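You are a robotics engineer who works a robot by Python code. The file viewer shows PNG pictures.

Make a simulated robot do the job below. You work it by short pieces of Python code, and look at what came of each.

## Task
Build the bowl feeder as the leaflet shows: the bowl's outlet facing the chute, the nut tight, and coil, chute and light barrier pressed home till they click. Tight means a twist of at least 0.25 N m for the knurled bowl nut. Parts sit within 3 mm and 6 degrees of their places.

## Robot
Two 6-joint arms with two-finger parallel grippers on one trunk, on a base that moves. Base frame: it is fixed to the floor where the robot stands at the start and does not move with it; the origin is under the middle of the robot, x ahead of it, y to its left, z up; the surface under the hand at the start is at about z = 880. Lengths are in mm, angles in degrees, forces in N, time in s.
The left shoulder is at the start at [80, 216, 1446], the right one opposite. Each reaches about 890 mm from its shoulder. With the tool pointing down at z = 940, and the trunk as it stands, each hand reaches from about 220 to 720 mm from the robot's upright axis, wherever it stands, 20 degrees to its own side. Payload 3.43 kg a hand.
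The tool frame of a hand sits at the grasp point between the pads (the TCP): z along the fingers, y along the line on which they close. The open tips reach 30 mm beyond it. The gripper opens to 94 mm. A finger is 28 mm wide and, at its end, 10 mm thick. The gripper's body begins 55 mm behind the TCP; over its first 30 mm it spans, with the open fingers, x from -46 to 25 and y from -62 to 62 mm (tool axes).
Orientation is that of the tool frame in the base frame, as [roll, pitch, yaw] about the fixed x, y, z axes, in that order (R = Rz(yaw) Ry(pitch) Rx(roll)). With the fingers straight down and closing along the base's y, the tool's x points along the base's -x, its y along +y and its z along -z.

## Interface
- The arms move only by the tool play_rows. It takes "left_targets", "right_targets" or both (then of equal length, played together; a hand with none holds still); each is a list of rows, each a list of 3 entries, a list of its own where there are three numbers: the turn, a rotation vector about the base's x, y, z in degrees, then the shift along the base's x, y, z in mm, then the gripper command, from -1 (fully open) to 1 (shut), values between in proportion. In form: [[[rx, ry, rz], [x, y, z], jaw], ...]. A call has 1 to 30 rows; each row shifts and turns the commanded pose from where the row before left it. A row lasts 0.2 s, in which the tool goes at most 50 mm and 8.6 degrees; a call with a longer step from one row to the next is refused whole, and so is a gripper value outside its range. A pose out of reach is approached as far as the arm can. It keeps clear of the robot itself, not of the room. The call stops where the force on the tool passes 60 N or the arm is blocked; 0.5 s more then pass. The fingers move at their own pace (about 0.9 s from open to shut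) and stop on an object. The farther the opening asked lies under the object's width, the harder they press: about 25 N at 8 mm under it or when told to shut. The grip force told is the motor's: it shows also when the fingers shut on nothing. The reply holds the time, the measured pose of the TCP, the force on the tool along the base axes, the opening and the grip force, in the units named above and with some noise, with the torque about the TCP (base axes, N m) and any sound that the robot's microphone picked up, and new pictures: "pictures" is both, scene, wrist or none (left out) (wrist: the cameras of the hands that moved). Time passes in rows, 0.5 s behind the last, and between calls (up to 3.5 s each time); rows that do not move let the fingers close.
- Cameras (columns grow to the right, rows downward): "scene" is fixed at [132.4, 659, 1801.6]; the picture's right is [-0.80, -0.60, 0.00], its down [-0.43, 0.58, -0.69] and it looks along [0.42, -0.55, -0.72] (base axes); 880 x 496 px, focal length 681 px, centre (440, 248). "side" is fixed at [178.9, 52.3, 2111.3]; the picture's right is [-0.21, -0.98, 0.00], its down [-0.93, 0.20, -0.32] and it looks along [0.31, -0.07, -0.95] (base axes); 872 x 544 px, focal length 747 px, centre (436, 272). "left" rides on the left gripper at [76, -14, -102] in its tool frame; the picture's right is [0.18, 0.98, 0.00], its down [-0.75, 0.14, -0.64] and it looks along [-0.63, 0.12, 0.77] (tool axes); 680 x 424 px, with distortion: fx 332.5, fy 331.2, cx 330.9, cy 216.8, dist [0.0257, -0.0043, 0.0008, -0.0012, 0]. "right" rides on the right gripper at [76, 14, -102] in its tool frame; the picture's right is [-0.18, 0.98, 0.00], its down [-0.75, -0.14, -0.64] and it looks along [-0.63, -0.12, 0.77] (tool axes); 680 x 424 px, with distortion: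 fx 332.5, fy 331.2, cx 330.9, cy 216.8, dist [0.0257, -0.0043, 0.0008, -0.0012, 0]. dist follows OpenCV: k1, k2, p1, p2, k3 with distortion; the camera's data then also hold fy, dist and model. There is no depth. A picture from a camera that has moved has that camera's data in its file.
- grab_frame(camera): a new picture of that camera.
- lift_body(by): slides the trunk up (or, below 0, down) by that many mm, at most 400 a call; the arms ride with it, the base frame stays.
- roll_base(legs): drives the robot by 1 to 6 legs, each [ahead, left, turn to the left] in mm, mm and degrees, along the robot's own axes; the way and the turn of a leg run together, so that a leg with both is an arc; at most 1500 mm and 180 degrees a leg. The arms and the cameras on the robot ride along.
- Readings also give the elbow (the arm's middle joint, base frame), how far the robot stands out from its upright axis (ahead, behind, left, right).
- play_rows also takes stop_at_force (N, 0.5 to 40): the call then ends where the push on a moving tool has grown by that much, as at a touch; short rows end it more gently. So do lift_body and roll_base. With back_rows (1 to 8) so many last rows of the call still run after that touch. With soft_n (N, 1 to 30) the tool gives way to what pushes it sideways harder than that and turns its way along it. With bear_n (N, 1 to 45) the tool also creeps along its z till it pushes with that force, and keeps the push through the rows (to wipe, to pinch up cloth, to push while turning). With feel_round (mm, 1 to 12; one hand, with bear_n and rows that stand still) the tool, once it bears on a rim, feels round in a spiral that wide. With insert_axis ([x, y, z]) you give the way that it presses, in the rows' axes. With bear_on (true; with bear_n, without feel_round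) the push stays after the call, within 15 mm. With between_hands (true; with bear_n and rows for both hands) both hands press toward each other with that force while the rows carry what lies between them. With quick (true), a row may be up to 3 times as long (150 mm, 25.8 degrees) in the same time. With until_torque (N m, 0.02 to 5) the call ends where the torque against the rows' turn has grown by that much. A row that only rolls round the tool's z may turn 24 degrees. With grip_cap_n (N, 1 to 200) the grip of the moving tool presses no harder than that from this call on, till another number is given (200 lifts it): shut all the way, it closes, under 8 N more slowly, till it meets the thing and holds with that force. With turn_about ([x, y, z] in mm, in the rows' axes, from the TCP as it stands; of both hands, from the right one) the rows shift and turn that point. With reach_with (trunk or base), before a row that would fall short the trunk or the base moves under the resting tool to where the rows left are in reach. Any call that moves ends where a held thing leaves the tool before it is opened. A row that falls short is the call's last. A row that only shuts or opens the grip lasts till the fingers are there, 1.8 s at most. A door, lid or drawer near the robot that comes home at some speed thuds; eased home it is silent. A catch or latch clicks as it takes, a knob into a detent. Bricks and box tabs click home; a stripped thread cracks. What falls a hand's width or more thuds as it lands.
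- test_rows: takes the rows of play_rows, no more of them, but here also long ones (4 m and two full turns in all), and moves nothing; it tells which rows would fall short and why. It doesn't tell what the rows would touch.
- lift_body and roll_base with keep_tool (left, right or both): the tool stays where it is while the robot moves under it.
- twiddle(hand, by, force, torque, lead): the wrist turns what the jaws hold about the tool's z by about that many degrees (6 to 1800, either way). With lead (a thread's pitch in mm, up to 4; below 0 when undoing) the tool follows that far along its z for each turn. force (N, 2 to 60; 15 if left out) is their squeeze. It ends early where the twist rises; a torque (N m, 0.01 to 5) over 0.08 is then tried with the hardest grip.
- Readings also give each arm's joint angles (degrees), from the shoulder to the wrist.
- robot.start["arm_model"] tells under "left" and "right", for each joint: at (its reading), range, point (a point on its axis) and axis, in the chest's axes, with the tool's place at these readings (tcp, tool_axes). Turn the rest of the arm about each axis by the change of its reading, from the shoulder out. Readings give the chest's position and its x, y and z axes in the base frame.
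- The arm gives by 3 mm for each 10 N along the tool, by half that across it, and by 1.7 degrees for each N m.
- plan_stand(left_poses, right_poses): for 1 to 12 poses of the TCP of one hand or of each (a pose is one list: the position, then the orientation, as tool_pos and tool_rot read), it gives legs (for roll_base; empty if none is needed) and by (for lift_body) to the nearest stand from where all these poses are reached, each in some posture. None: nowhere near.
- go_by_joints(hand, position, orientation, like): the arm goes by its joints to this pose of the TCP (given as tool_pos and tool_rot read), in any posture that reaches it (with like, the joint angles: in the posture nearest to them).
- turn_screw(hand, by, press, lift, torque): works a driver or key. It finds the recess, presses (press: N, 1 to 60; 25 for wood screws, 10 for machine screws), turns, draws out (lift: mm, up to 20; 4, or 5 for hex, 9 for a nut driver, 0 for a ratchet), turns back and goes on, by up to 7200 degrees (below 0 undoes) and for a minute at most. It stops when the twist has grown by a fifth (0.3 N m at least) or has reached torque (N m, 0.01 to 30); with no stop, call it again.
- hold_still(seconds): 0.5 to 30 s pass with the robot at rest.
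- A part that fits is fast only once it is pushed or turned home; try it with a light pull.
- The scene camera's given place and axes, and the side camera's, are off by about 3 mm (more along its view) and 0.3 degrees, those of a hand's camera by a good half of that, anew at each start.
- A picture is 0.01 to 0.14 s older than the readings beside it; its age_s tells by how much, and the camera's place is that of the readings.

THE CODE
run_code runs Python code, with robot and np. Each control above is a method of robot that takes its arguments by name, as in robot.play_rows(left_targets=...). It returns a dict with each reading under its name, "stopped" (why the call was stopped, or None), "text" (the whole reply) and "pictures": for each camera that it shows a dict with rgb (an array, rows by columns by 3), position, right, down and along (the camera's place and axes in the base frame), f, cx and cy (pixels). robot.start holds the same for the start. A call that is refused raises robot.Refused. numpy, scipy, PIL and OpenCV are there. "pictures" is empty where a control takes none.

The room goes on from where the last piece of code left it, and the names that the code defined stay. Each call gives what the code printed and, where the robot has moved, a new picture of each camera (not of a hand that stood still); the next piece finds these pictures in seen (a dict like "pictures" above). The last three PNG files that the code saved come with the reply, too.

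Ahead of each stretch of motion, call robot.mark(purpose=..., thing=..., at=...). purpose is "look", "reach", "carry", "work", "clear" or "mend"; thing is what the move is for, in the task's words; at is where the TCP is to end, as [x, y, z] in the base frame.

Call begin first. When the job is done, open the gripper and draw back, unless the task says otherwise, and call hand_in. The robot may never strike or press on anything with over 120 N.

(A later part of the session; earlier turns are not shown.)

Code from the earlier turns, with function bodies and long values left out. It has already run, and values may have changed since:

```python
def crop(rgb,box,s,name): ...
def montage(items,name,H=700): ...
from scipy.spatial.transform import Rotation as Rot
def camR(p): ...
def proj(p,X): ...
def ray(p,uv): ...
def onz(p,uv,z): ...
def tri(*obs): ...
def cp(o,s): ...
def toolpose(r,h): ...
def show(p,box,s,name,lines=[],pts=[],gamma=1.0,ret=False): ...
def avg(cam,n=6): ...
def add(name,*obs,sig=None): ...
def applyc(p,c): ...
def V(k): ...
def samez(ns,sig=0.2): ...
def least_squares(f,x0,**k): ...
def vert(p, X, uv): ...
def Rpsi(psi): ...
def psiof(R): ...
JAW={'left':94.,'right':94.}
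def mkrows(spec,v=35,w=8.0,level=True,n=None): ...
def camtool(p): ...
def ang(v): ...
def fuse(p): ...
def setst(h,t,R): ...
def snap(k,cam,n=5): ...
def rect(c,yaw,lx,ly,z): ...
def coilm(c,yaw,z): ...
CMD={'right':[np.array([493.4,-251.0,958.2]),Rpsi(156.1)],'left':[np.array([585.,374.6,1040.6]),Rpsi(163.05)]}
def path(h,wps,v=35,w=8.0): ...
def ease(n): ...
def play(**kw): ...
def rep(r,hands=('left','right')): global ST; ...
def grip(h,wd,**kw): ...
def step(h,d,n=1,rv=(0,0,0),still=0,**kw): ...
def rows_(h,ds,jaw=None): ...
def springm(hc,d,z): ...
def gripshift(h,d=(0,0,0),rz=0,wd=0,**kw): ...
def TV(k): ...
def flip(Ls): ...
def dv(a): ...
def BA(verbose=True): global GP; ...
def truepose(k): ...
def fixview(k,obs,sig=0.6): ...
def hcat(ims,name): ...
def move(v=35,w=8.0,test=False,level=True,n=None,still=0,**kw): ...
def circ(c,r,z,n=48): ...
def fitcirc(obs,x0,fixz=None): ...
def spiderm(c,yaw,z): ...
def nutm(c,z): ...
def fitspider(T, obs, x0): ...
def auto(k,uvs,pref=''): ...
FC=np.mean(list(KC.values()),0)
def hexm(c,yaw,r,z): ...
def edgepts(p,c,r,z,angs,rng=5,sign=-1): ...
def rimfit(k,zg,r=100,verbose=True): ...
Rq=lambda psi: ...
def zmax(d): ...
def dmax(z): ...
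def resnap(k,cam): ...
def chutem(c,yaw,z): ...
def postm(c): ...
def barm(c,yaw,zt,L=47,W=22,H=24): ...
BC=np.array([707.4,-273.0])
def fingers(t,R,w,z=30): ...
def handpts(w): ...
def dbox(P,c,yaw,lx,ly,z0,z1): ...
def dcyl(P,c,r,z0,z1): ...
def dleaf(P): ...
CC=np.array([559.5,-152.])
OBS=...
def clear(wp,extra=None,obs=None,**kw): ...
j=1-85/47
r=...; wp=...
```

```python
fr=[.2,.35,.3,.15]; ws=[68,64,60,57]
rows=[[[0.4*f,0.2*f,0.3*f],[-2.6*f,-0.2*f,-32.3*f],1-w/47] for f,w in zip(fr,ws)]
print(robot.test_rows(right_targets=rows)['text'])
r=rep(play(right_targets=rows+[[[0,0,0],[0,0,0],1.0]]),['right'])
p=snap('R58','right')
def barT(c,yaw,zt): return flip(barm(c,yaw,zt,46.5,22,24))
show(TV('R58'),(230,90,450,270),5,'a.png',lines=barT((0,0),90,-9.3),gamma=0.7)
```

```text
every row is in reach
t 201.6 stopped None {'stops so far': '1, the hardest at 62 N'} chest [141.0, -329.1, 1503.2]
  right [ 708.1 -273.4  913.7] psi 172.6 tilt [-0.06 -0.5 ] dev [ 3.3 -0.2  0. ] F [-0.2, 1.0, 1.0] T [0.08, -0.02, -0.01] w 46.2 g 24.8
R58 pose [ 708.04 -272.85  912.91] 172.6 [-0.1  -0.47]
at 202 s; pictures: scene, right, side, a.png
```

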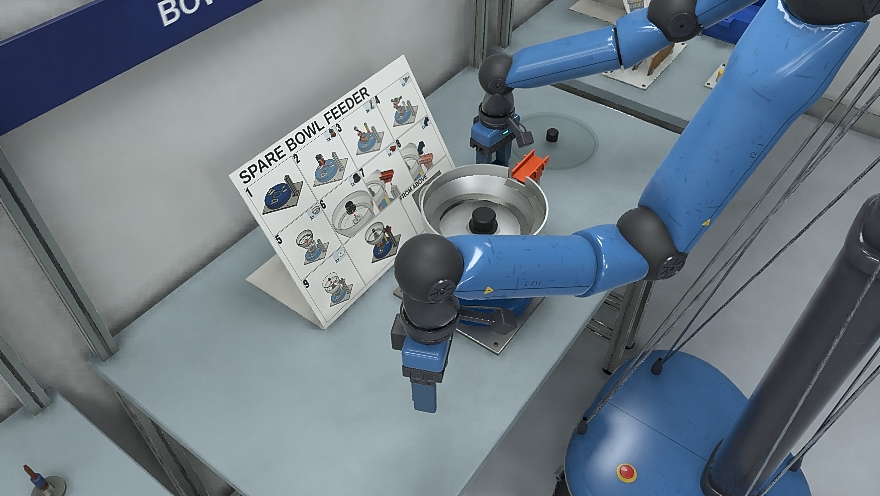

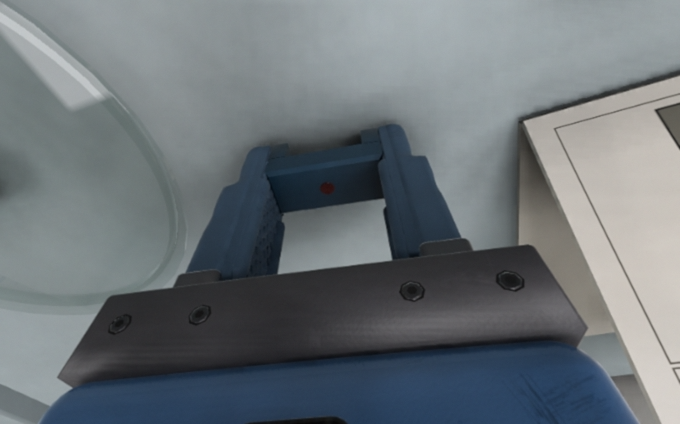

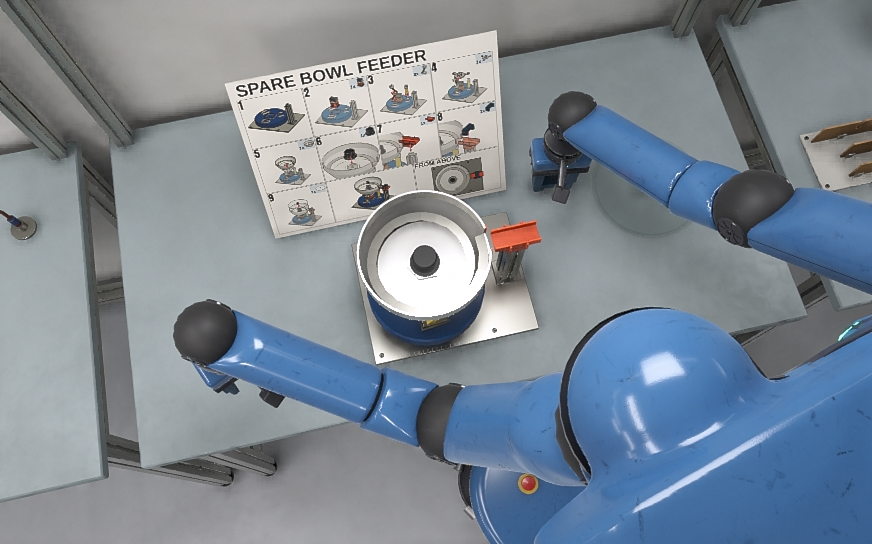

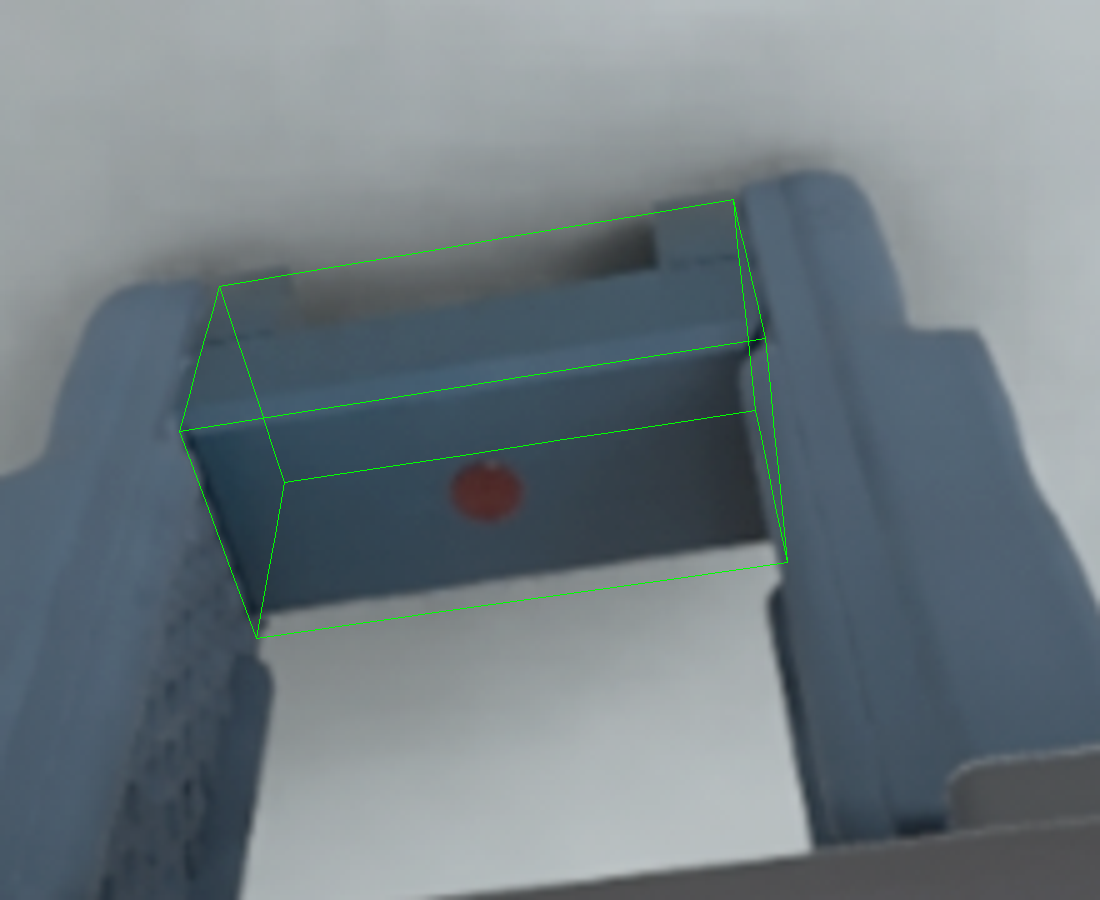

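```python
a=cp((230,90),5); T=TV('R58')
def onx(p,uv,x):
    o=np.array(p['position']); d=onz(p,uv,0).reshape(3)-o; return o+d*(x-o[0])/d[0]
for zb in(32.5,33,33.5):
    b1,b2=onz(T,a(288,266),zb),onz(T,a(654,205),zb); xf=(b1[0]+b2[0])/2
    ft=onx(T,a(470,377),xf)
    print(zb,b1,b2,'arch',onx(T,a(283,330),xf),onx(T,a(658,266),xf),'ftop',ft,'back',onz(T,a(265,613),ft[2]+.3),onz(T,a(772,540),ft[2]+.3),'led',onz(T,a(486,491),ft[2]-.6))
CMD['right']=[np.array([707.6,-273.2,913.4]),Rpsi(172.7)]
BP=np.array([[x,y,z] for x in(-10,12) for y in(-23,-16,16,23) for z in(33,20,9)],float)
wp=[((705,-273,965),175),((668,-250,1070),225),((625,-200,1099),262),((590,-166,1100),271),((559.2,-151.4,1100),271)]
JAW['right']=46.2; clear(wp,extra=BP); JAW['right']=0; move(right=wp,test=True)
```

```text
32.5 [ 12.23 -16.45  32.5 ] [12.11 16.39 32.5 ] arch [ 12.17 -15.68  20.96] [12.17 15.99 21.3 ] ftop [12.17  0.55  8.56] back [ -7.98 -21.57   8.86] [-8.02 22.15  8.86] led [ 1.82 -0.2   7.96]
33 [ 11.99 -16.57  33.  ] [11.87 16.39 33.  ] arch [ 11.93 -15.79  21.41] [11.93 15.99 21.75] ftop [11.93  0.5   8.97] back [ -8.3  -21.7    9.27] [-8.33 22.18  9.27] led [ 1.54 -0.26  8.37]
33.5 [ 11.74 -16.69  33.5 ] [11.63 16.4  33.5 ] arch [ 11.68 -15.91  21.87] [11.68 15.99 22.21] ftop [11.68  0.44  9.38] back [ -8.61 -21.84   9.68] [-8.65 22.2   9.68] led [ 1.26 -0.32  8.78]
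0 [ 707. -273.  925.] 173 46 {'chute': 40, 'post': 60, 'bowl': 113, 'leaf': 24, 'plate': 58}
1 [ 706. -273.  949.] 174 46 {'chute': 40, 'post': 60, 'bowl': 114, 'leaf': 27, 'plate': 65}
2 [ 704. -273.  972.] 176 46 {'chute': 40, 'post': 63, 'bowl': 115, 'leaf': 35, 'plate': 73}
3 [ 701. -272.  992.] 180 46 {'chute': 43, 'post': 74, 'bowl': 119, 'leaf': 46, 'plate': 85}
4 [ 697. -270. 1009.] 186 46 {'chute': 53, 'post': 89, 'bowl': 123, 'leaf': 61, 'plate': 98}
5 [ 692. -267. 1025.] 193 46 {'chute': 70, 'post': 102, 'bowl': 119, 'leaf': 74, 'plate': 111}
6 [ 687. -263. 1039.] 201 46 {'chute': 71, 'post': 101, 'bowl': 117, 'leaf': 85, 'plate': 122}
7 [ 681. -259. 1051.] 209 46 {'chute': 69, 'post': 94, 'bowl': 116, 'leaf': 98, 'plate': 132}
8 [ 674. -255. 1061.] 218 46 {'chute': 68, 'post': 90, 'bowl': 108, 'leaf': 110, 'plate': 141}
9 [ 668. -250. 1070.] 225 46 {'chute': 61, 'post': 86, 'bowl': 102, 'leaf': 115, 'plate': 149}
10 [ 662. -245. 1077.] 232 46 {'chute': 55, 'post': 82, 'bowl': 98, 'leaf': 116, 'plate': 156}
11 [ 656. -237. 1084.] 239 46 {'chute': 48, 'post': 77, 'bowl': 95, 'leaf': 117, 'plate': 162}
12 [ 649. -229. 1090.] 246 46 {'chute': 41, 'post': 68, 'bowl': 94, 'leaf': 118, 'plate': 167}
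13 [ 641. -218. 1095.] 253 46 {'chute': 34, 'post': 59, 'bowl': 87, 'leaf': 122, 'plate': 171}
14 [ 631. -206. 1098.] 259 46 {'chute': 21, 'post': 50, 'bowl': 78, 'leaf': 129, 'plate': 174}
15 [ 616. -190. 1099.] 266 46 {'chute': 8, 'post': 41, 'bowl': 64, 'leaf': 139, 'plate': 176}
16 [ 593. -168. 1100.] 271 46 {'chute': 5, 'post': 37, 'bowl': 43, 'leaf': 155, 'plate': 177}
17 [ 574. -157. 1100.] 271 46 {'chute': 5, 'post': 37, 'bowl': 32, 'leaf': 174, 'plate': 177}
18 [ 563. -153. 1100.] 271 46 {'chute': 5, 'post': 37, 'bowl': 29, 'leaf': 189, 'plate': 177}
19 [ 559. -151. 1100.] 271 46 {'chute': 5, 'post': 37, 'bowl': 28, 'leaf': 196, 'plate': 177}
20 every row is in reach
at 202 s; pictures: scene, side
```

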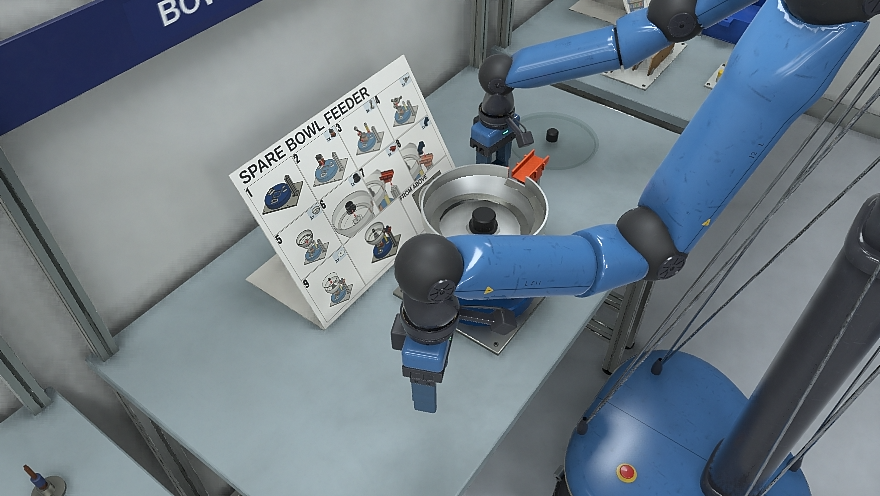

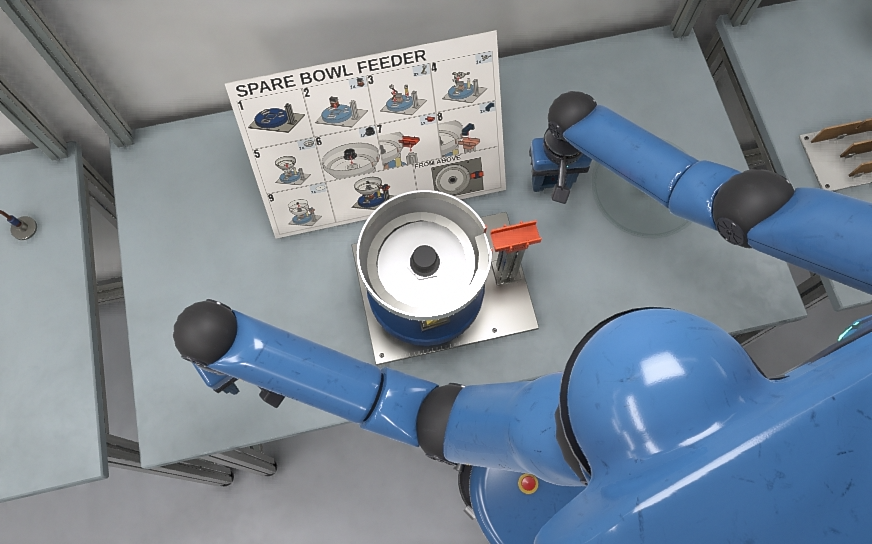

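```python
wp=[((705,-273,965),175),((670,-245,1075),225),((632,-187,1112),262),((592,-158,1110),271),((558.7,-150.5,1100),271)]
JAW['right']=46.2; clear(wp,extra=BP,v=30); JAW['right']=0
rows=mkrows({'right':wp},30,8); tt=robot.test_rows(**rows)['text']; print(tt)
if 'every row' in tt:
    robot.mark(purpose='carry',thing='light barrier',at=[558.7,-150.5,1083])
    r=move(right=wp,v=30,still=1)
    p=snap('R59','right')
    show(p,(230,50,450,290),4.5,'a.png',lines=chutem((559,-152),271,1031.3),gamma=0.8)
    show(p,(230,50,450,290),4.5,'b.png',gamma=0.8)
```

```text
0 [ 707. -273.  923.] 173 46 {'chute': 40, 'post': 60, 'bowl': 113, 'leaf': 24, 'plate': 58}
1 [ 707. -273.  943.] 174 46 {'chute': 40, 'post': 60, 'bowl': 113, 'leaf': 26, 'plate': 63}
2 [ 705. -273.  966.] 175 46 {'chute': 40, 'post': 62, 'bowl': 115, 'leaf': 32, 'plate': 70}
3 [ 702. -272.  985.] 178 46 {'chute': 41, 'post': 70, 'bowl': 117, 'leaf': 42, 'plate': 81}
4 [ 699. -270. 1003.] 183 46 {'chute': 48, 'post': 83, 'bowl': 122, 'leaf': 55, 'plate': 93}
5 [ 694. -267. 1019.] 190 46 {'chute': 63, 'post': 99, 'bowl': 119, 'leaf': 69, 'plate': 105}
6 [ 689. -263. 1035.] 198 46 {'chute': 73, 'post': 101, 'bowl': 116, 'leaf': 80, 'plate': 118}
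7 [ 684. -258. 1048.] 206 46 {'chute': 70, 'post': 96, 'bowl': 116, 'leaf': 92, 'plate': 129}
8 [ 678. -253. 1061.] 215 46 {'chute': 70, 'post': 90, 'bowl': 111, 'leaf': 105, 'plate': 139}
9 [ 672. -247. 1071.] 222 46 {'chute': 63, 'post': 87, 'bowl': 104, 'leaf': 112, 'plate': 149}
10 [ 667. -241. 1081.] 229 46 {'chute': 57, 'post': 85, 'bowl': 100, 'leaf': 114, 'plate': 157}
11 [ 661. -233. 1090.] 236 46 {'chute': 52, 'post': 81, 'bowl': 98, 'leaf': 114, 'plate': 165}
12 [ 656. -222. 1099.] 243 46 {'chute': 48, 'post': 75, 'bowl': 92, 'leaf': 116, 'plate': 172}
13 [ 649. -211. 1106.] 250 46 {'chute': 42, 'post': 69, 'bowl': 84, 'leaf': 119, 'plate': 179}
14 [ 641. -198. 1110.] 257 46 {'chute': 34, 'post': 64, 'bowl': 75, 'leaf': 125, 'plate': 185}
15 [ 631. -186. 1112.] 263 46 {'chute': 26, 'post': 58, 'bowl': 63, 'leaf': 134, 'plate': 188}
16 [ 612. -169. 1111.] 268 46 {'chute': 18, 'post': 50, 'bowl': 46, 'leaf': 147, 'plate': 188}
17 [ 589. -157. 1110.] 271 46 {'chute': 15, 'post': 47, 'bowl': 33, 'leaf': 164, 'plate': 187}
18 [ 571. -152. 1105.] 271 46 {'chute': 10, 'post': 42, 'bowl': 28, 'leaf': 181, 'plate': 182}
19 [ 562. -151. 1101.] 271 46 {'chute': 6, 'post': 38, 'bowl': 27, 'leaf': 192, 'plate': 178}
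20 [ 559. -151. 1100.] 271 46 {'chute': 5, 'post': 37, 'bowl': 27, 'leaf': 197, 'plate': 177}
every row is in reach
t 206.1 stopped None {'stops so far': '1, the hardest at 62 N'} chest [141.1, -329.0, 1503.2]
  right [ 560.  -151.3 1100.5] psi 270.9 tilt [0.5  0.11] dev [ 1.3 -0.8  0.5] F [-0.7, -0.4, -1.4] T [-0.02, 0.01, 0.02] w 46.2 g 24.9
R59 pose [ 559.17 -151.18 1100.77] 270.95 [0.58 0.09]
at 206 s; pictures: scene, right, side, a.png, b.png
```

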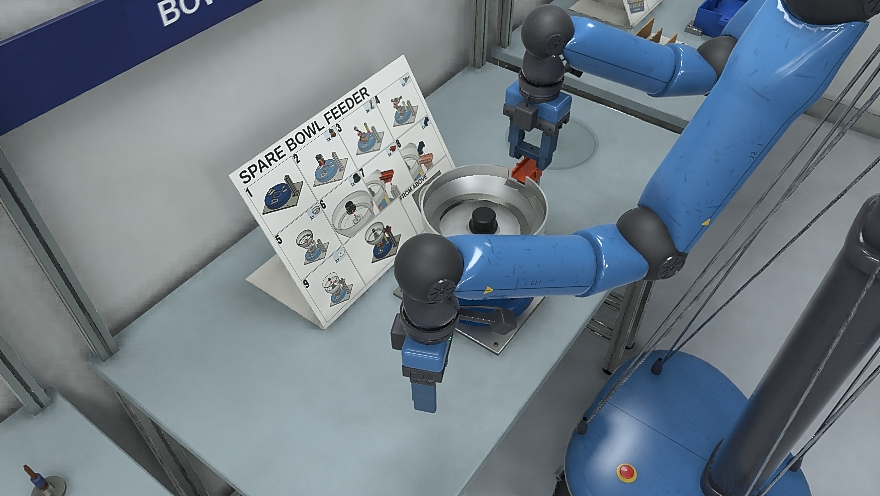

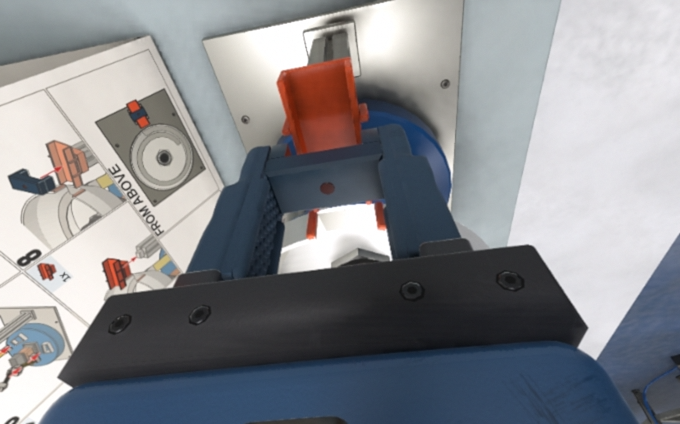

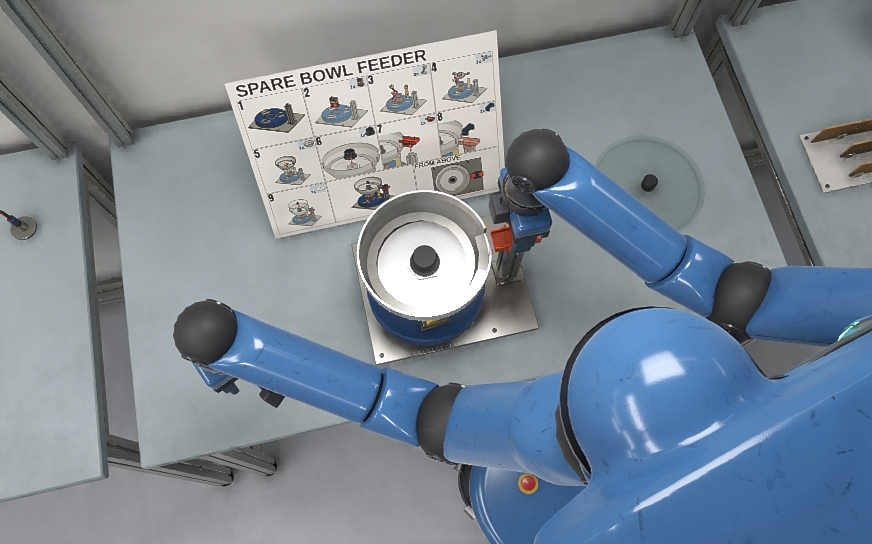

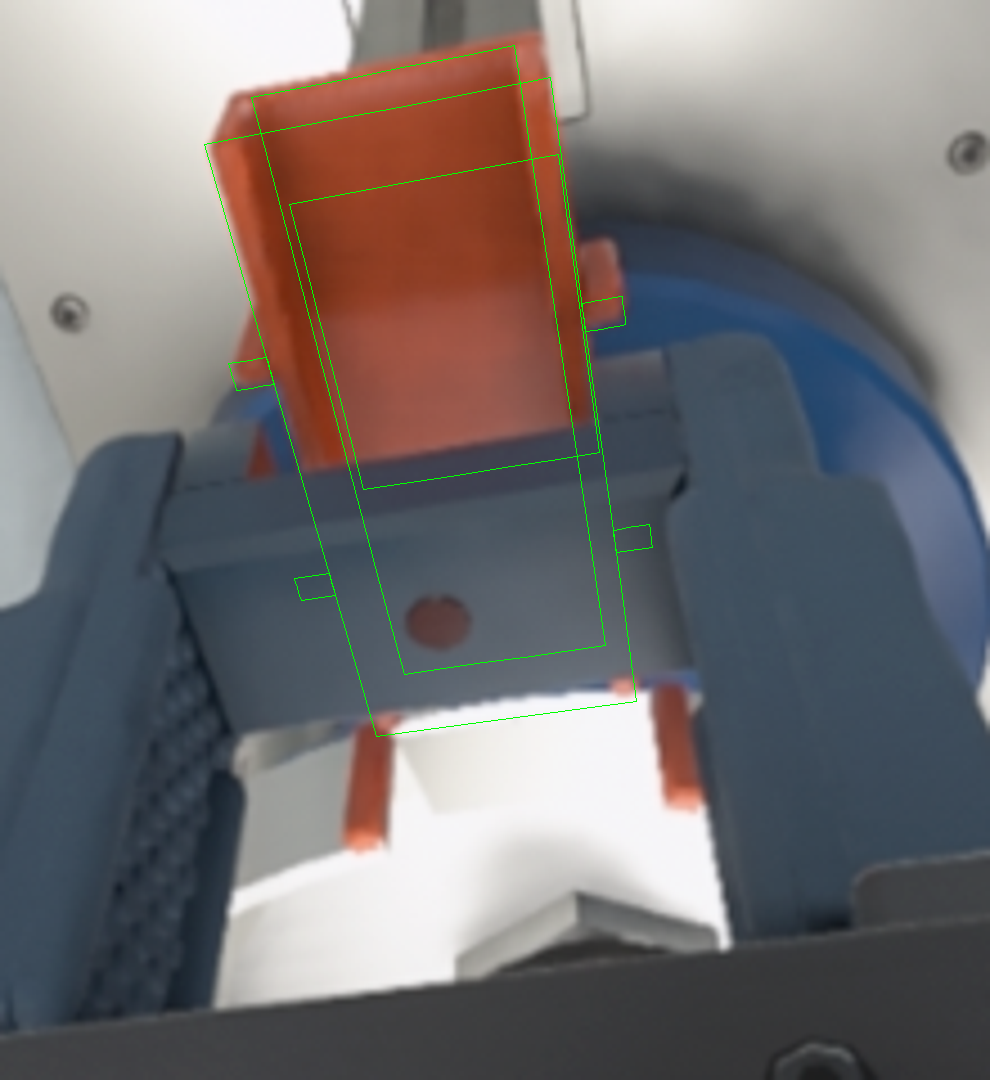

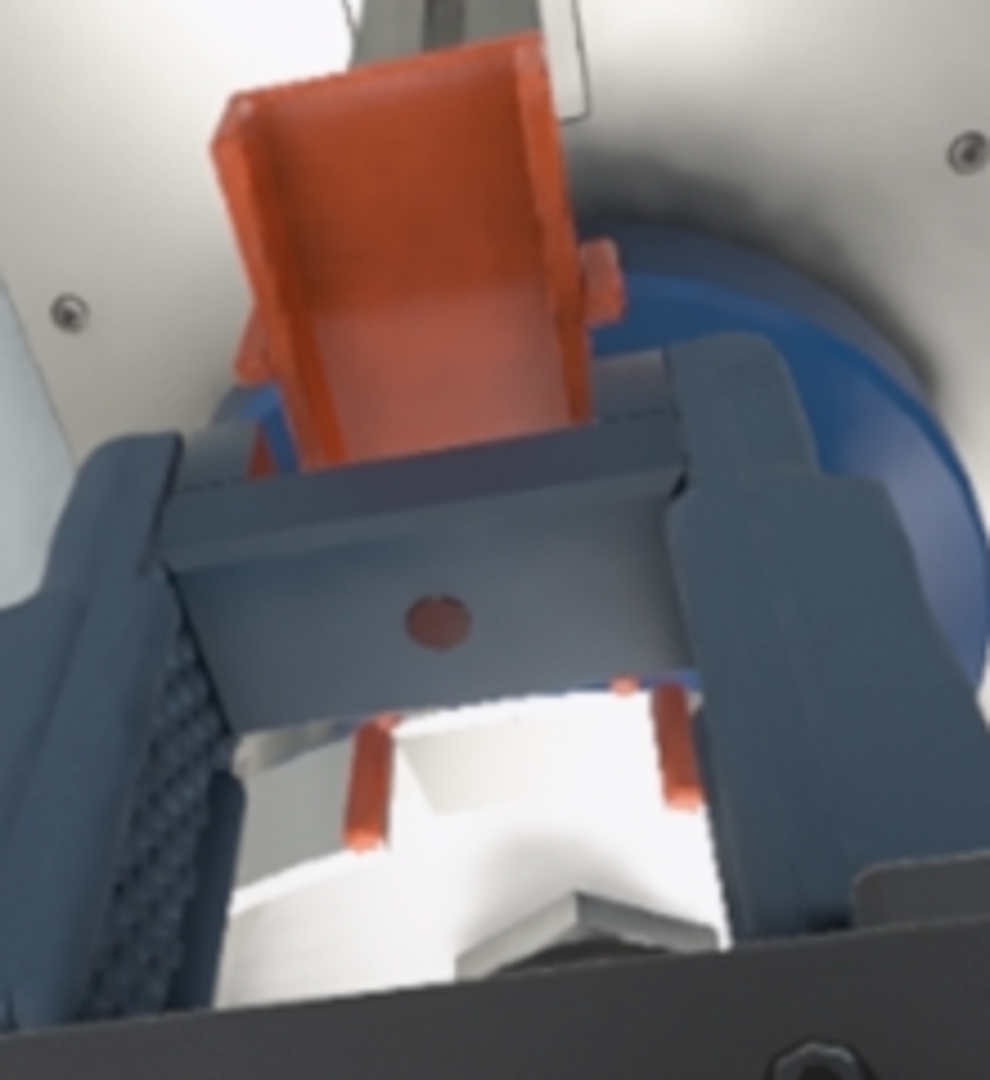

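```python
a=cp((240,60),4.5); b=cp((230,50),4.5)
u1=[a(120,213),a(148,154),a(502,87),a(160,481),a(583,314),a(598,402),a(330,836),a(593,800)]
u2=np.array([b(211,145),b(232,95),b(541,33),b(240,384),b(613,239),b(624,316),b(388,728),b(624,693)])
zs=[14.5,29.5,29.5,14.5,29.5,14.5,14.5,14.5]
X=np.array([onz(T,u,z) for u,z in zip(u1,zs)]); print(X)
f=lambda c:(proj(T,X@Rot.from_rotvec([0,0,c[3]],degrees=True).as_matrix().T+c[:3])-u2).ravel()
s=least_squares(f,[0,0,24,0]); print(s.x,s.fun)
s=least_squares(lambda c:f([c[0],c[1],24.3,c[2]]),[0,0,0]); print(s.x,s.fun)
```

```text
[[ 36.01 -15.71  14.5 ]
 [ 35.3  -15.72  29.5 ]
 [ 35.31  15.59  29.5 ]
 [ 11.54 -19.8   14.5 ]
 [ 13.44  20.1   29.5 ]
 [ 12.33  20.    14.5 ]
 [-35.63 -14.55  14.5 ]
 [-35.39  14.48  14.5 ]]
[ 0.94  0.7  25.57 -0.09] [-0.19 -1.34 -0.22  0.38 -0.1   0.44  0.24  0.68 -0.02  1.05  0.21 -0.78  0.13 -0.08  0.01 -0.21]
[ 1.43  0.82 -0.07] [-0.63 -1.59 -0.58  0.07  0.15  0.02 -0.11  0.93  0.33  1.05  0.6  -0.65  0.05  0.67  0.32  0.51]
at 206 s; pictures: none, as the robot has not moved
```

```python
robot.mark(purpose='work',thing='light barrier',at=[558,-150.5,1082.5])
r=rep(play(**rows_('right',[(-0.8,0.1,-2),(0,0,-1.5),(0,0,-1.5)]+[(0,0,-2)]*7+[(0,0,-1.3)]*7),stop_at_force=22),['right'])
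p=snap('R60','right')
show(TV('R60'),(230,50,450,290),4.5,'a.png',gamma=0.8)
```

```text
t 210.2 stopped stopped in row 17 (right hand): the force on the tool changed by as much as was asked; the commanded pose now lies on the row's line, as far along as the tool got {'heard': 'snap', 'stops so far': '1, the hardest at 62 N', 'stopped in row 17 (right hand)': "the force on the tool changed by as much as was asked; the commanded pose now lies on the row's line, as far along as the tool got"} chest [141.4, -330.6, 1503.0]
  right [ 559.3 -150.7 1082.2] psi 270.9 tilt [0.6  0.11] dev [0. 0. 0.] F [1.2, -3.4, -0.4] T [-0.05, -0.05, 0.03] w 46.2 g 24.5
R60 pose [ 559.17 -150.6  1082.63] 270.95 [0.6 0.1]
at 210 s; pictures: scene, right, side, a.png
```

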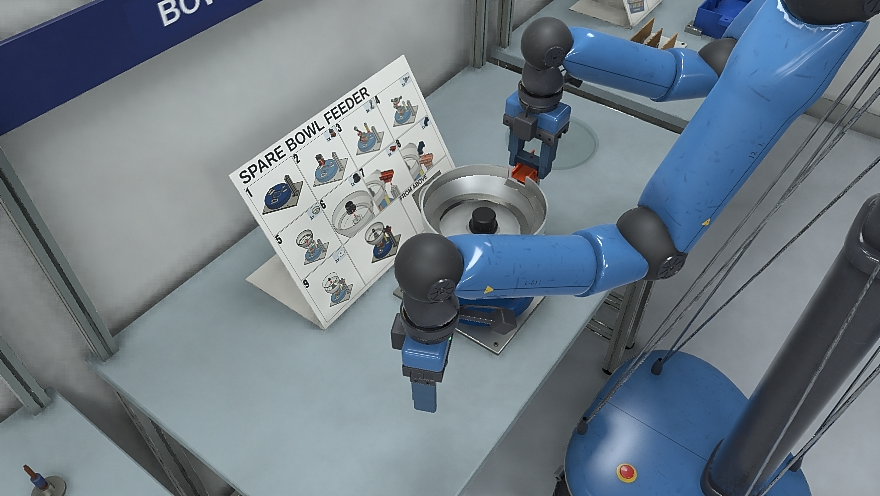

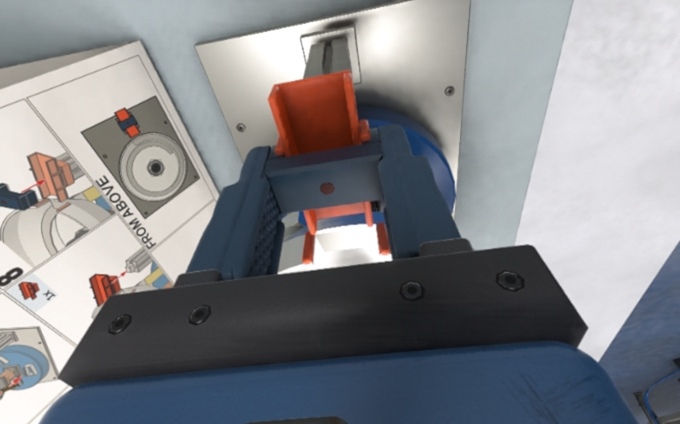

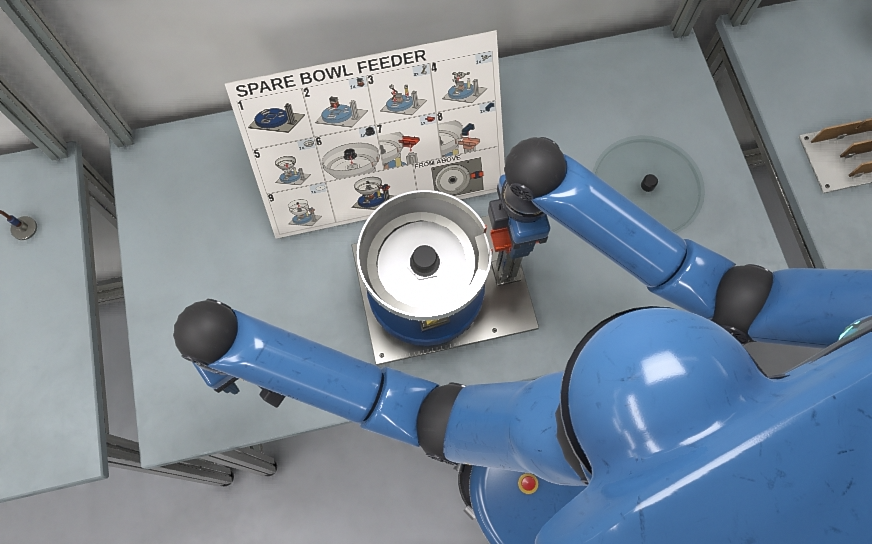

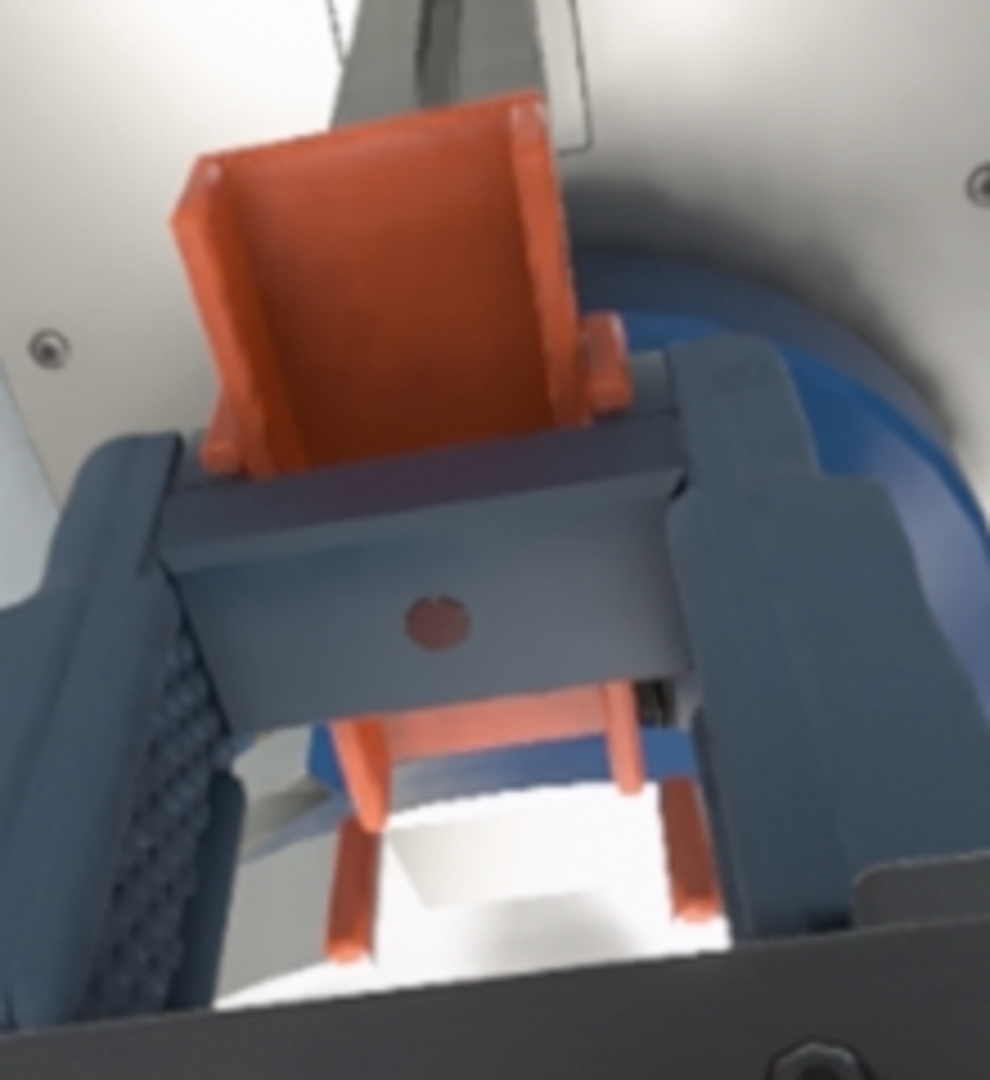

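```python
CMD['right']=[np.array([558.7,-150.4,1082.2]),Rpsi(271)]
r=rep(play(**rows_('right',[(0,0,2),(0,0,2),(0,0,0),(0,0,0)])),['right'])
p=snap('R61','right')
i1=show(V('R60'),(250,10,420,290),4,None,ret=True); i2=show(p,(250,10,420,290),4,None,ret=True); hcat([i1,i2],'a.png')
KN=np.array([668.6,-441.2])
def lidm(c,z0=880,zt=906,R=100,r=12.5): return [circ(c,r,zt),circ(c,r,z0+8),circ(c,R,z0+8),circ(c,R-6,z0)]
show(V('R50'),(230,0,560,200),4,'b.png',lines=lidm(KN))
i1=show(V('S50'),(585,125,715,245),5.5,None,lines=lidm(KN),ret=True); i2=show(V('C50'),(495,90,610,196),6.2,None,lines=lidm(KN),ret=True); hcat([i1,i2],'c.png')
```

```text
t 211.1 stopped None {'left_mean force': [0.17, 0.1, 0.13], 'right_mean force': [2.07, -0.47, -1.68], 'heard': 'pop', 'stops so far': '1, the hardest at 62 N'} chest [140.9, -328.7, 1504.4]
  right [ 559.4 -150.4 1086.6] psi 270.9 tilt [0.6  0.21] dev [0.7 0.  0.4] F [2.1, -0.6, -0.5] T [-0.03, -0.03, 0.01] w 46.2 g 24.7
R61 pose [ 558.59 -150.24 1086.25] 270.93 [0.68 0.19]
at 211 s; pictures: scene, right, side, a.png, b.png, c.png
```

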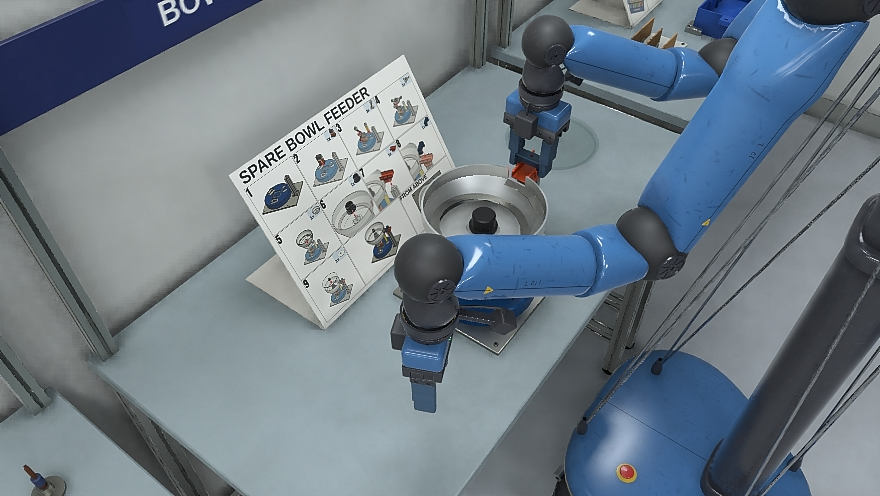

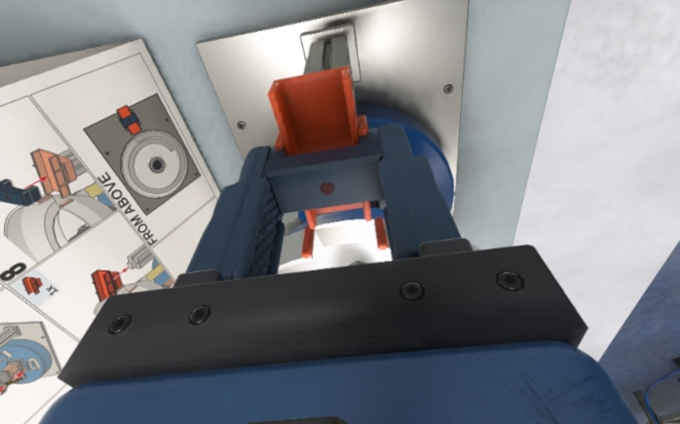

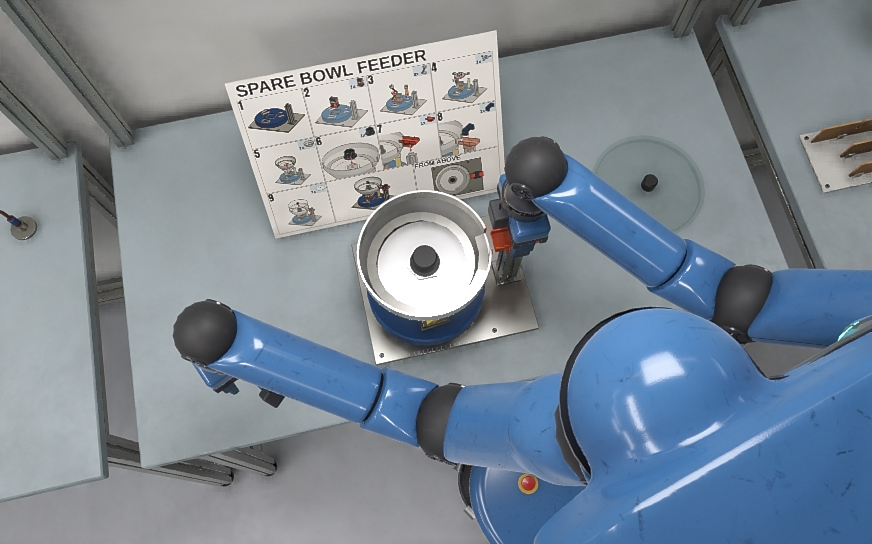

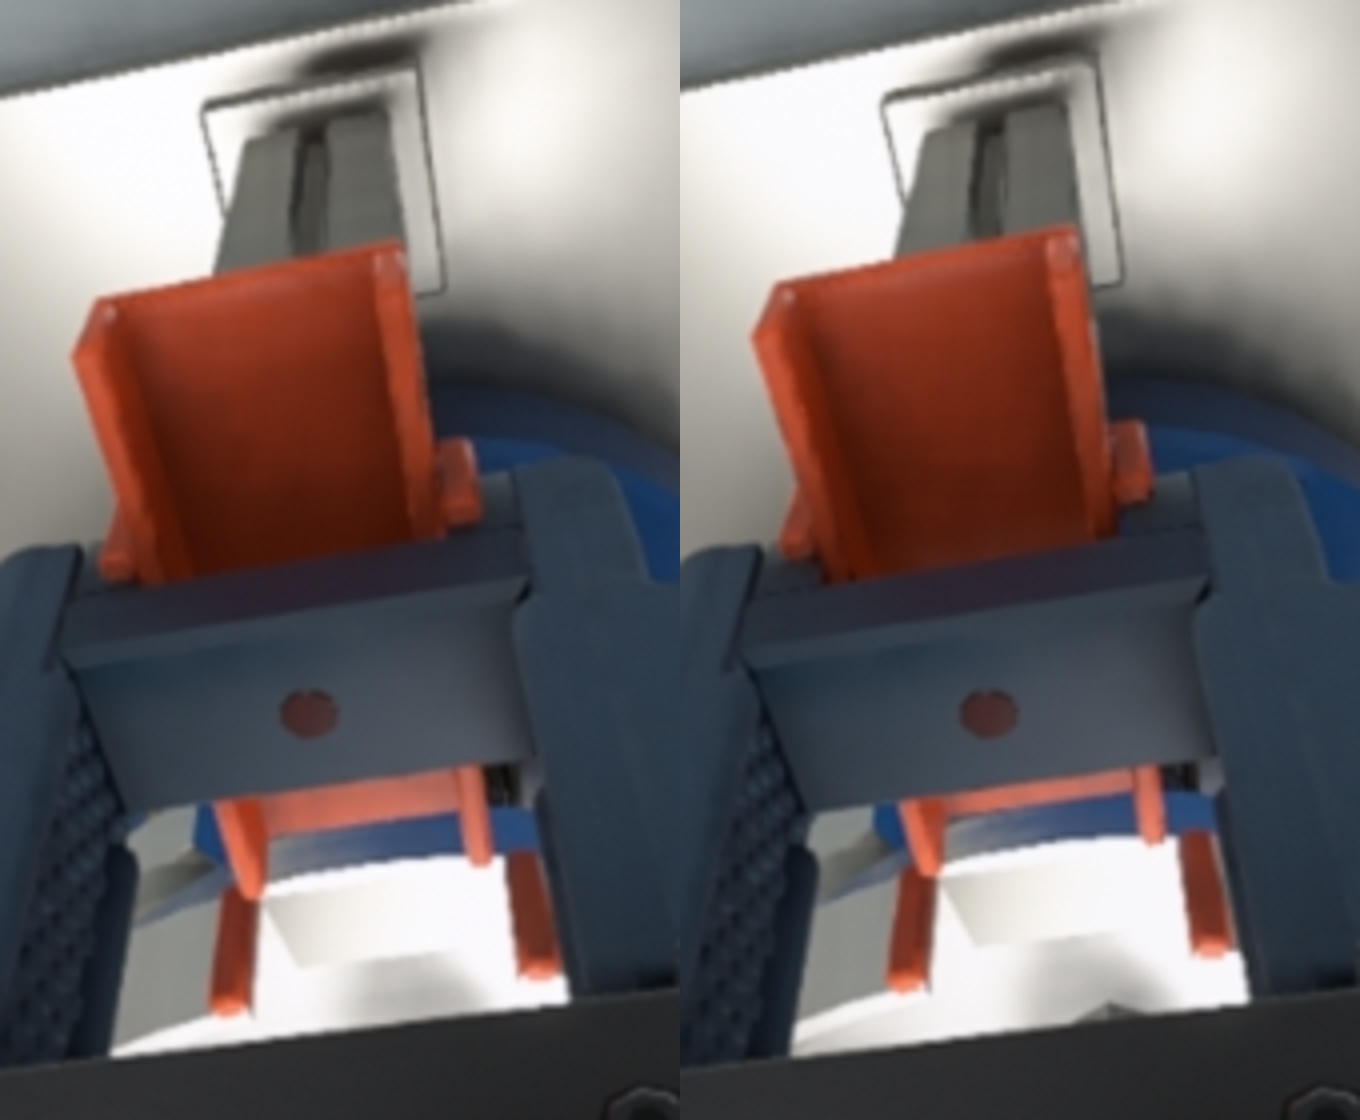

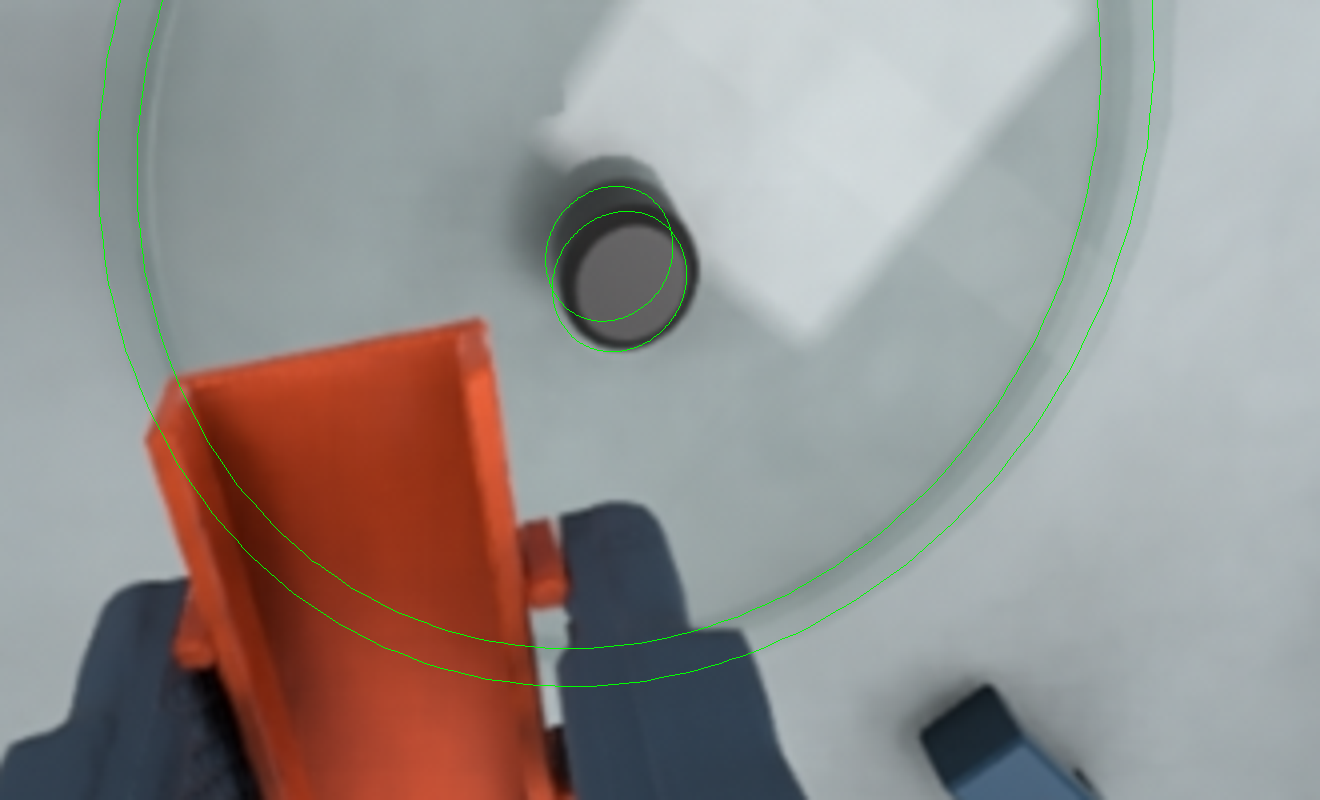

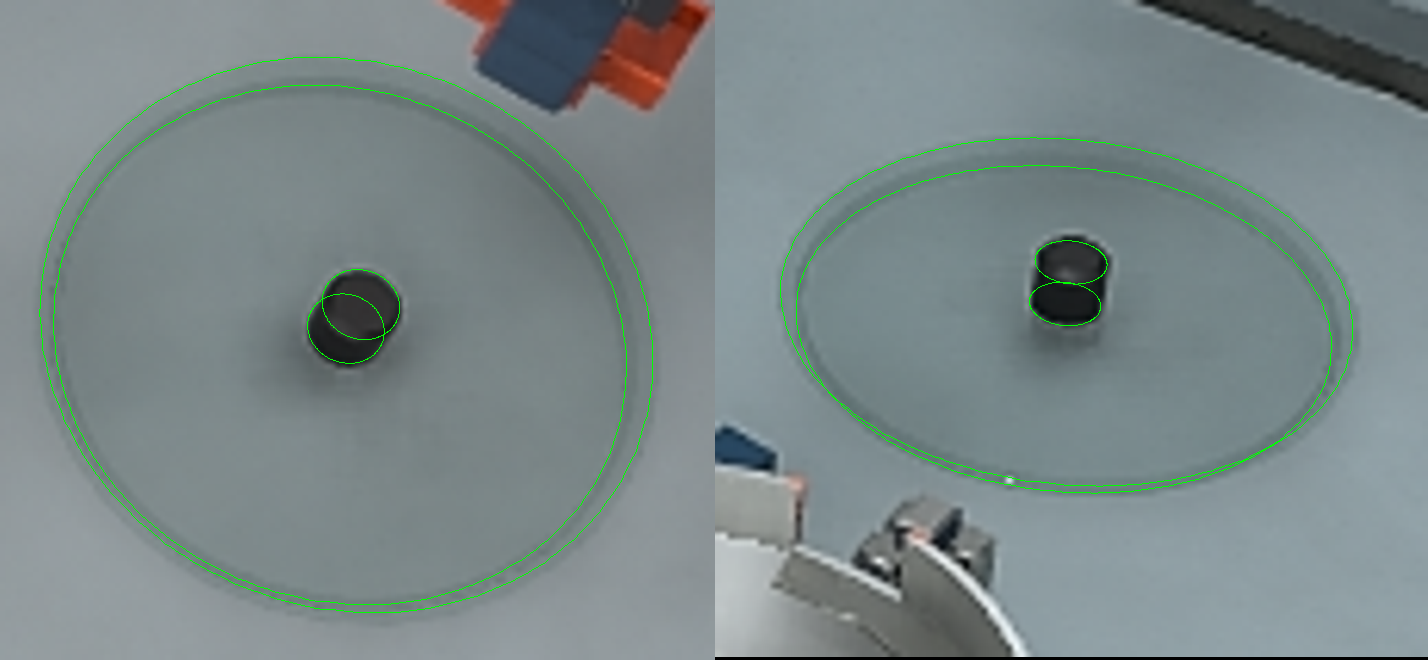

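```python
robot.mark(purpose='work',thing='light barrier',at=[559,-150.6,1082.3])
r=rep(play(**rows_('right',[(0.2,0,3),(0.1,-0.2,5),(0,-0.1,3)])),['right'])
r=rep(play(**rows_('right',[(0,0,-1.5)]*2+[(0,0,-2)]*6+[(0,0,-1.3)]*7+[(0,0,0)]*2),stop_at_force=30),['right'])
p=snap('R62','right'); print(CMD['right'][0])
i1=show(V('R60'),(250,10,420,290),4,None,ret=True); i2=show(p,(250,10,420,290),4,None,ret=True); hcat([i1,i2],'a.png')
```

```text
t 212.2 stopped None {'stops so far': '1, the hardest at 62 N'} chest [140.6, -328.4, 1504.4]
  right [ 558.  -150.9 1095.6] psi 270.9 tilt [0.5  0.11] dev [-1.  -0.2 -1.6] F [-0.3, -0.2, -0.4] T [0.02, 0.04, -0.01] w 46.2 g 25.0
t 215.7 stopped None {'left_mean force': [-0.06, -0.33, 0.02], 'right_mean force': [1.08, -4.82, 19.45], 'heard': 'snap', 'stops so far': '1, the hardest at 62 N'} chest [139.7, -331.8, 1504.1]
  right [ 558.8 -150.9 1083.2] psi 271.0 tilt [0.6  0.21] dev [-0.2 -0.2 10.1] F [0.1, -5.6, 20.1] T [-0.15, 0.16, 0.06] w 46.2 g 24.9
R62 pose [ 558.51 -150.72 1083.31] 270.98 [0.66 0.2 ]
[ 559.  -150.7 1073.1]
at 216 s; pictures: scene, right, side, a.png
```

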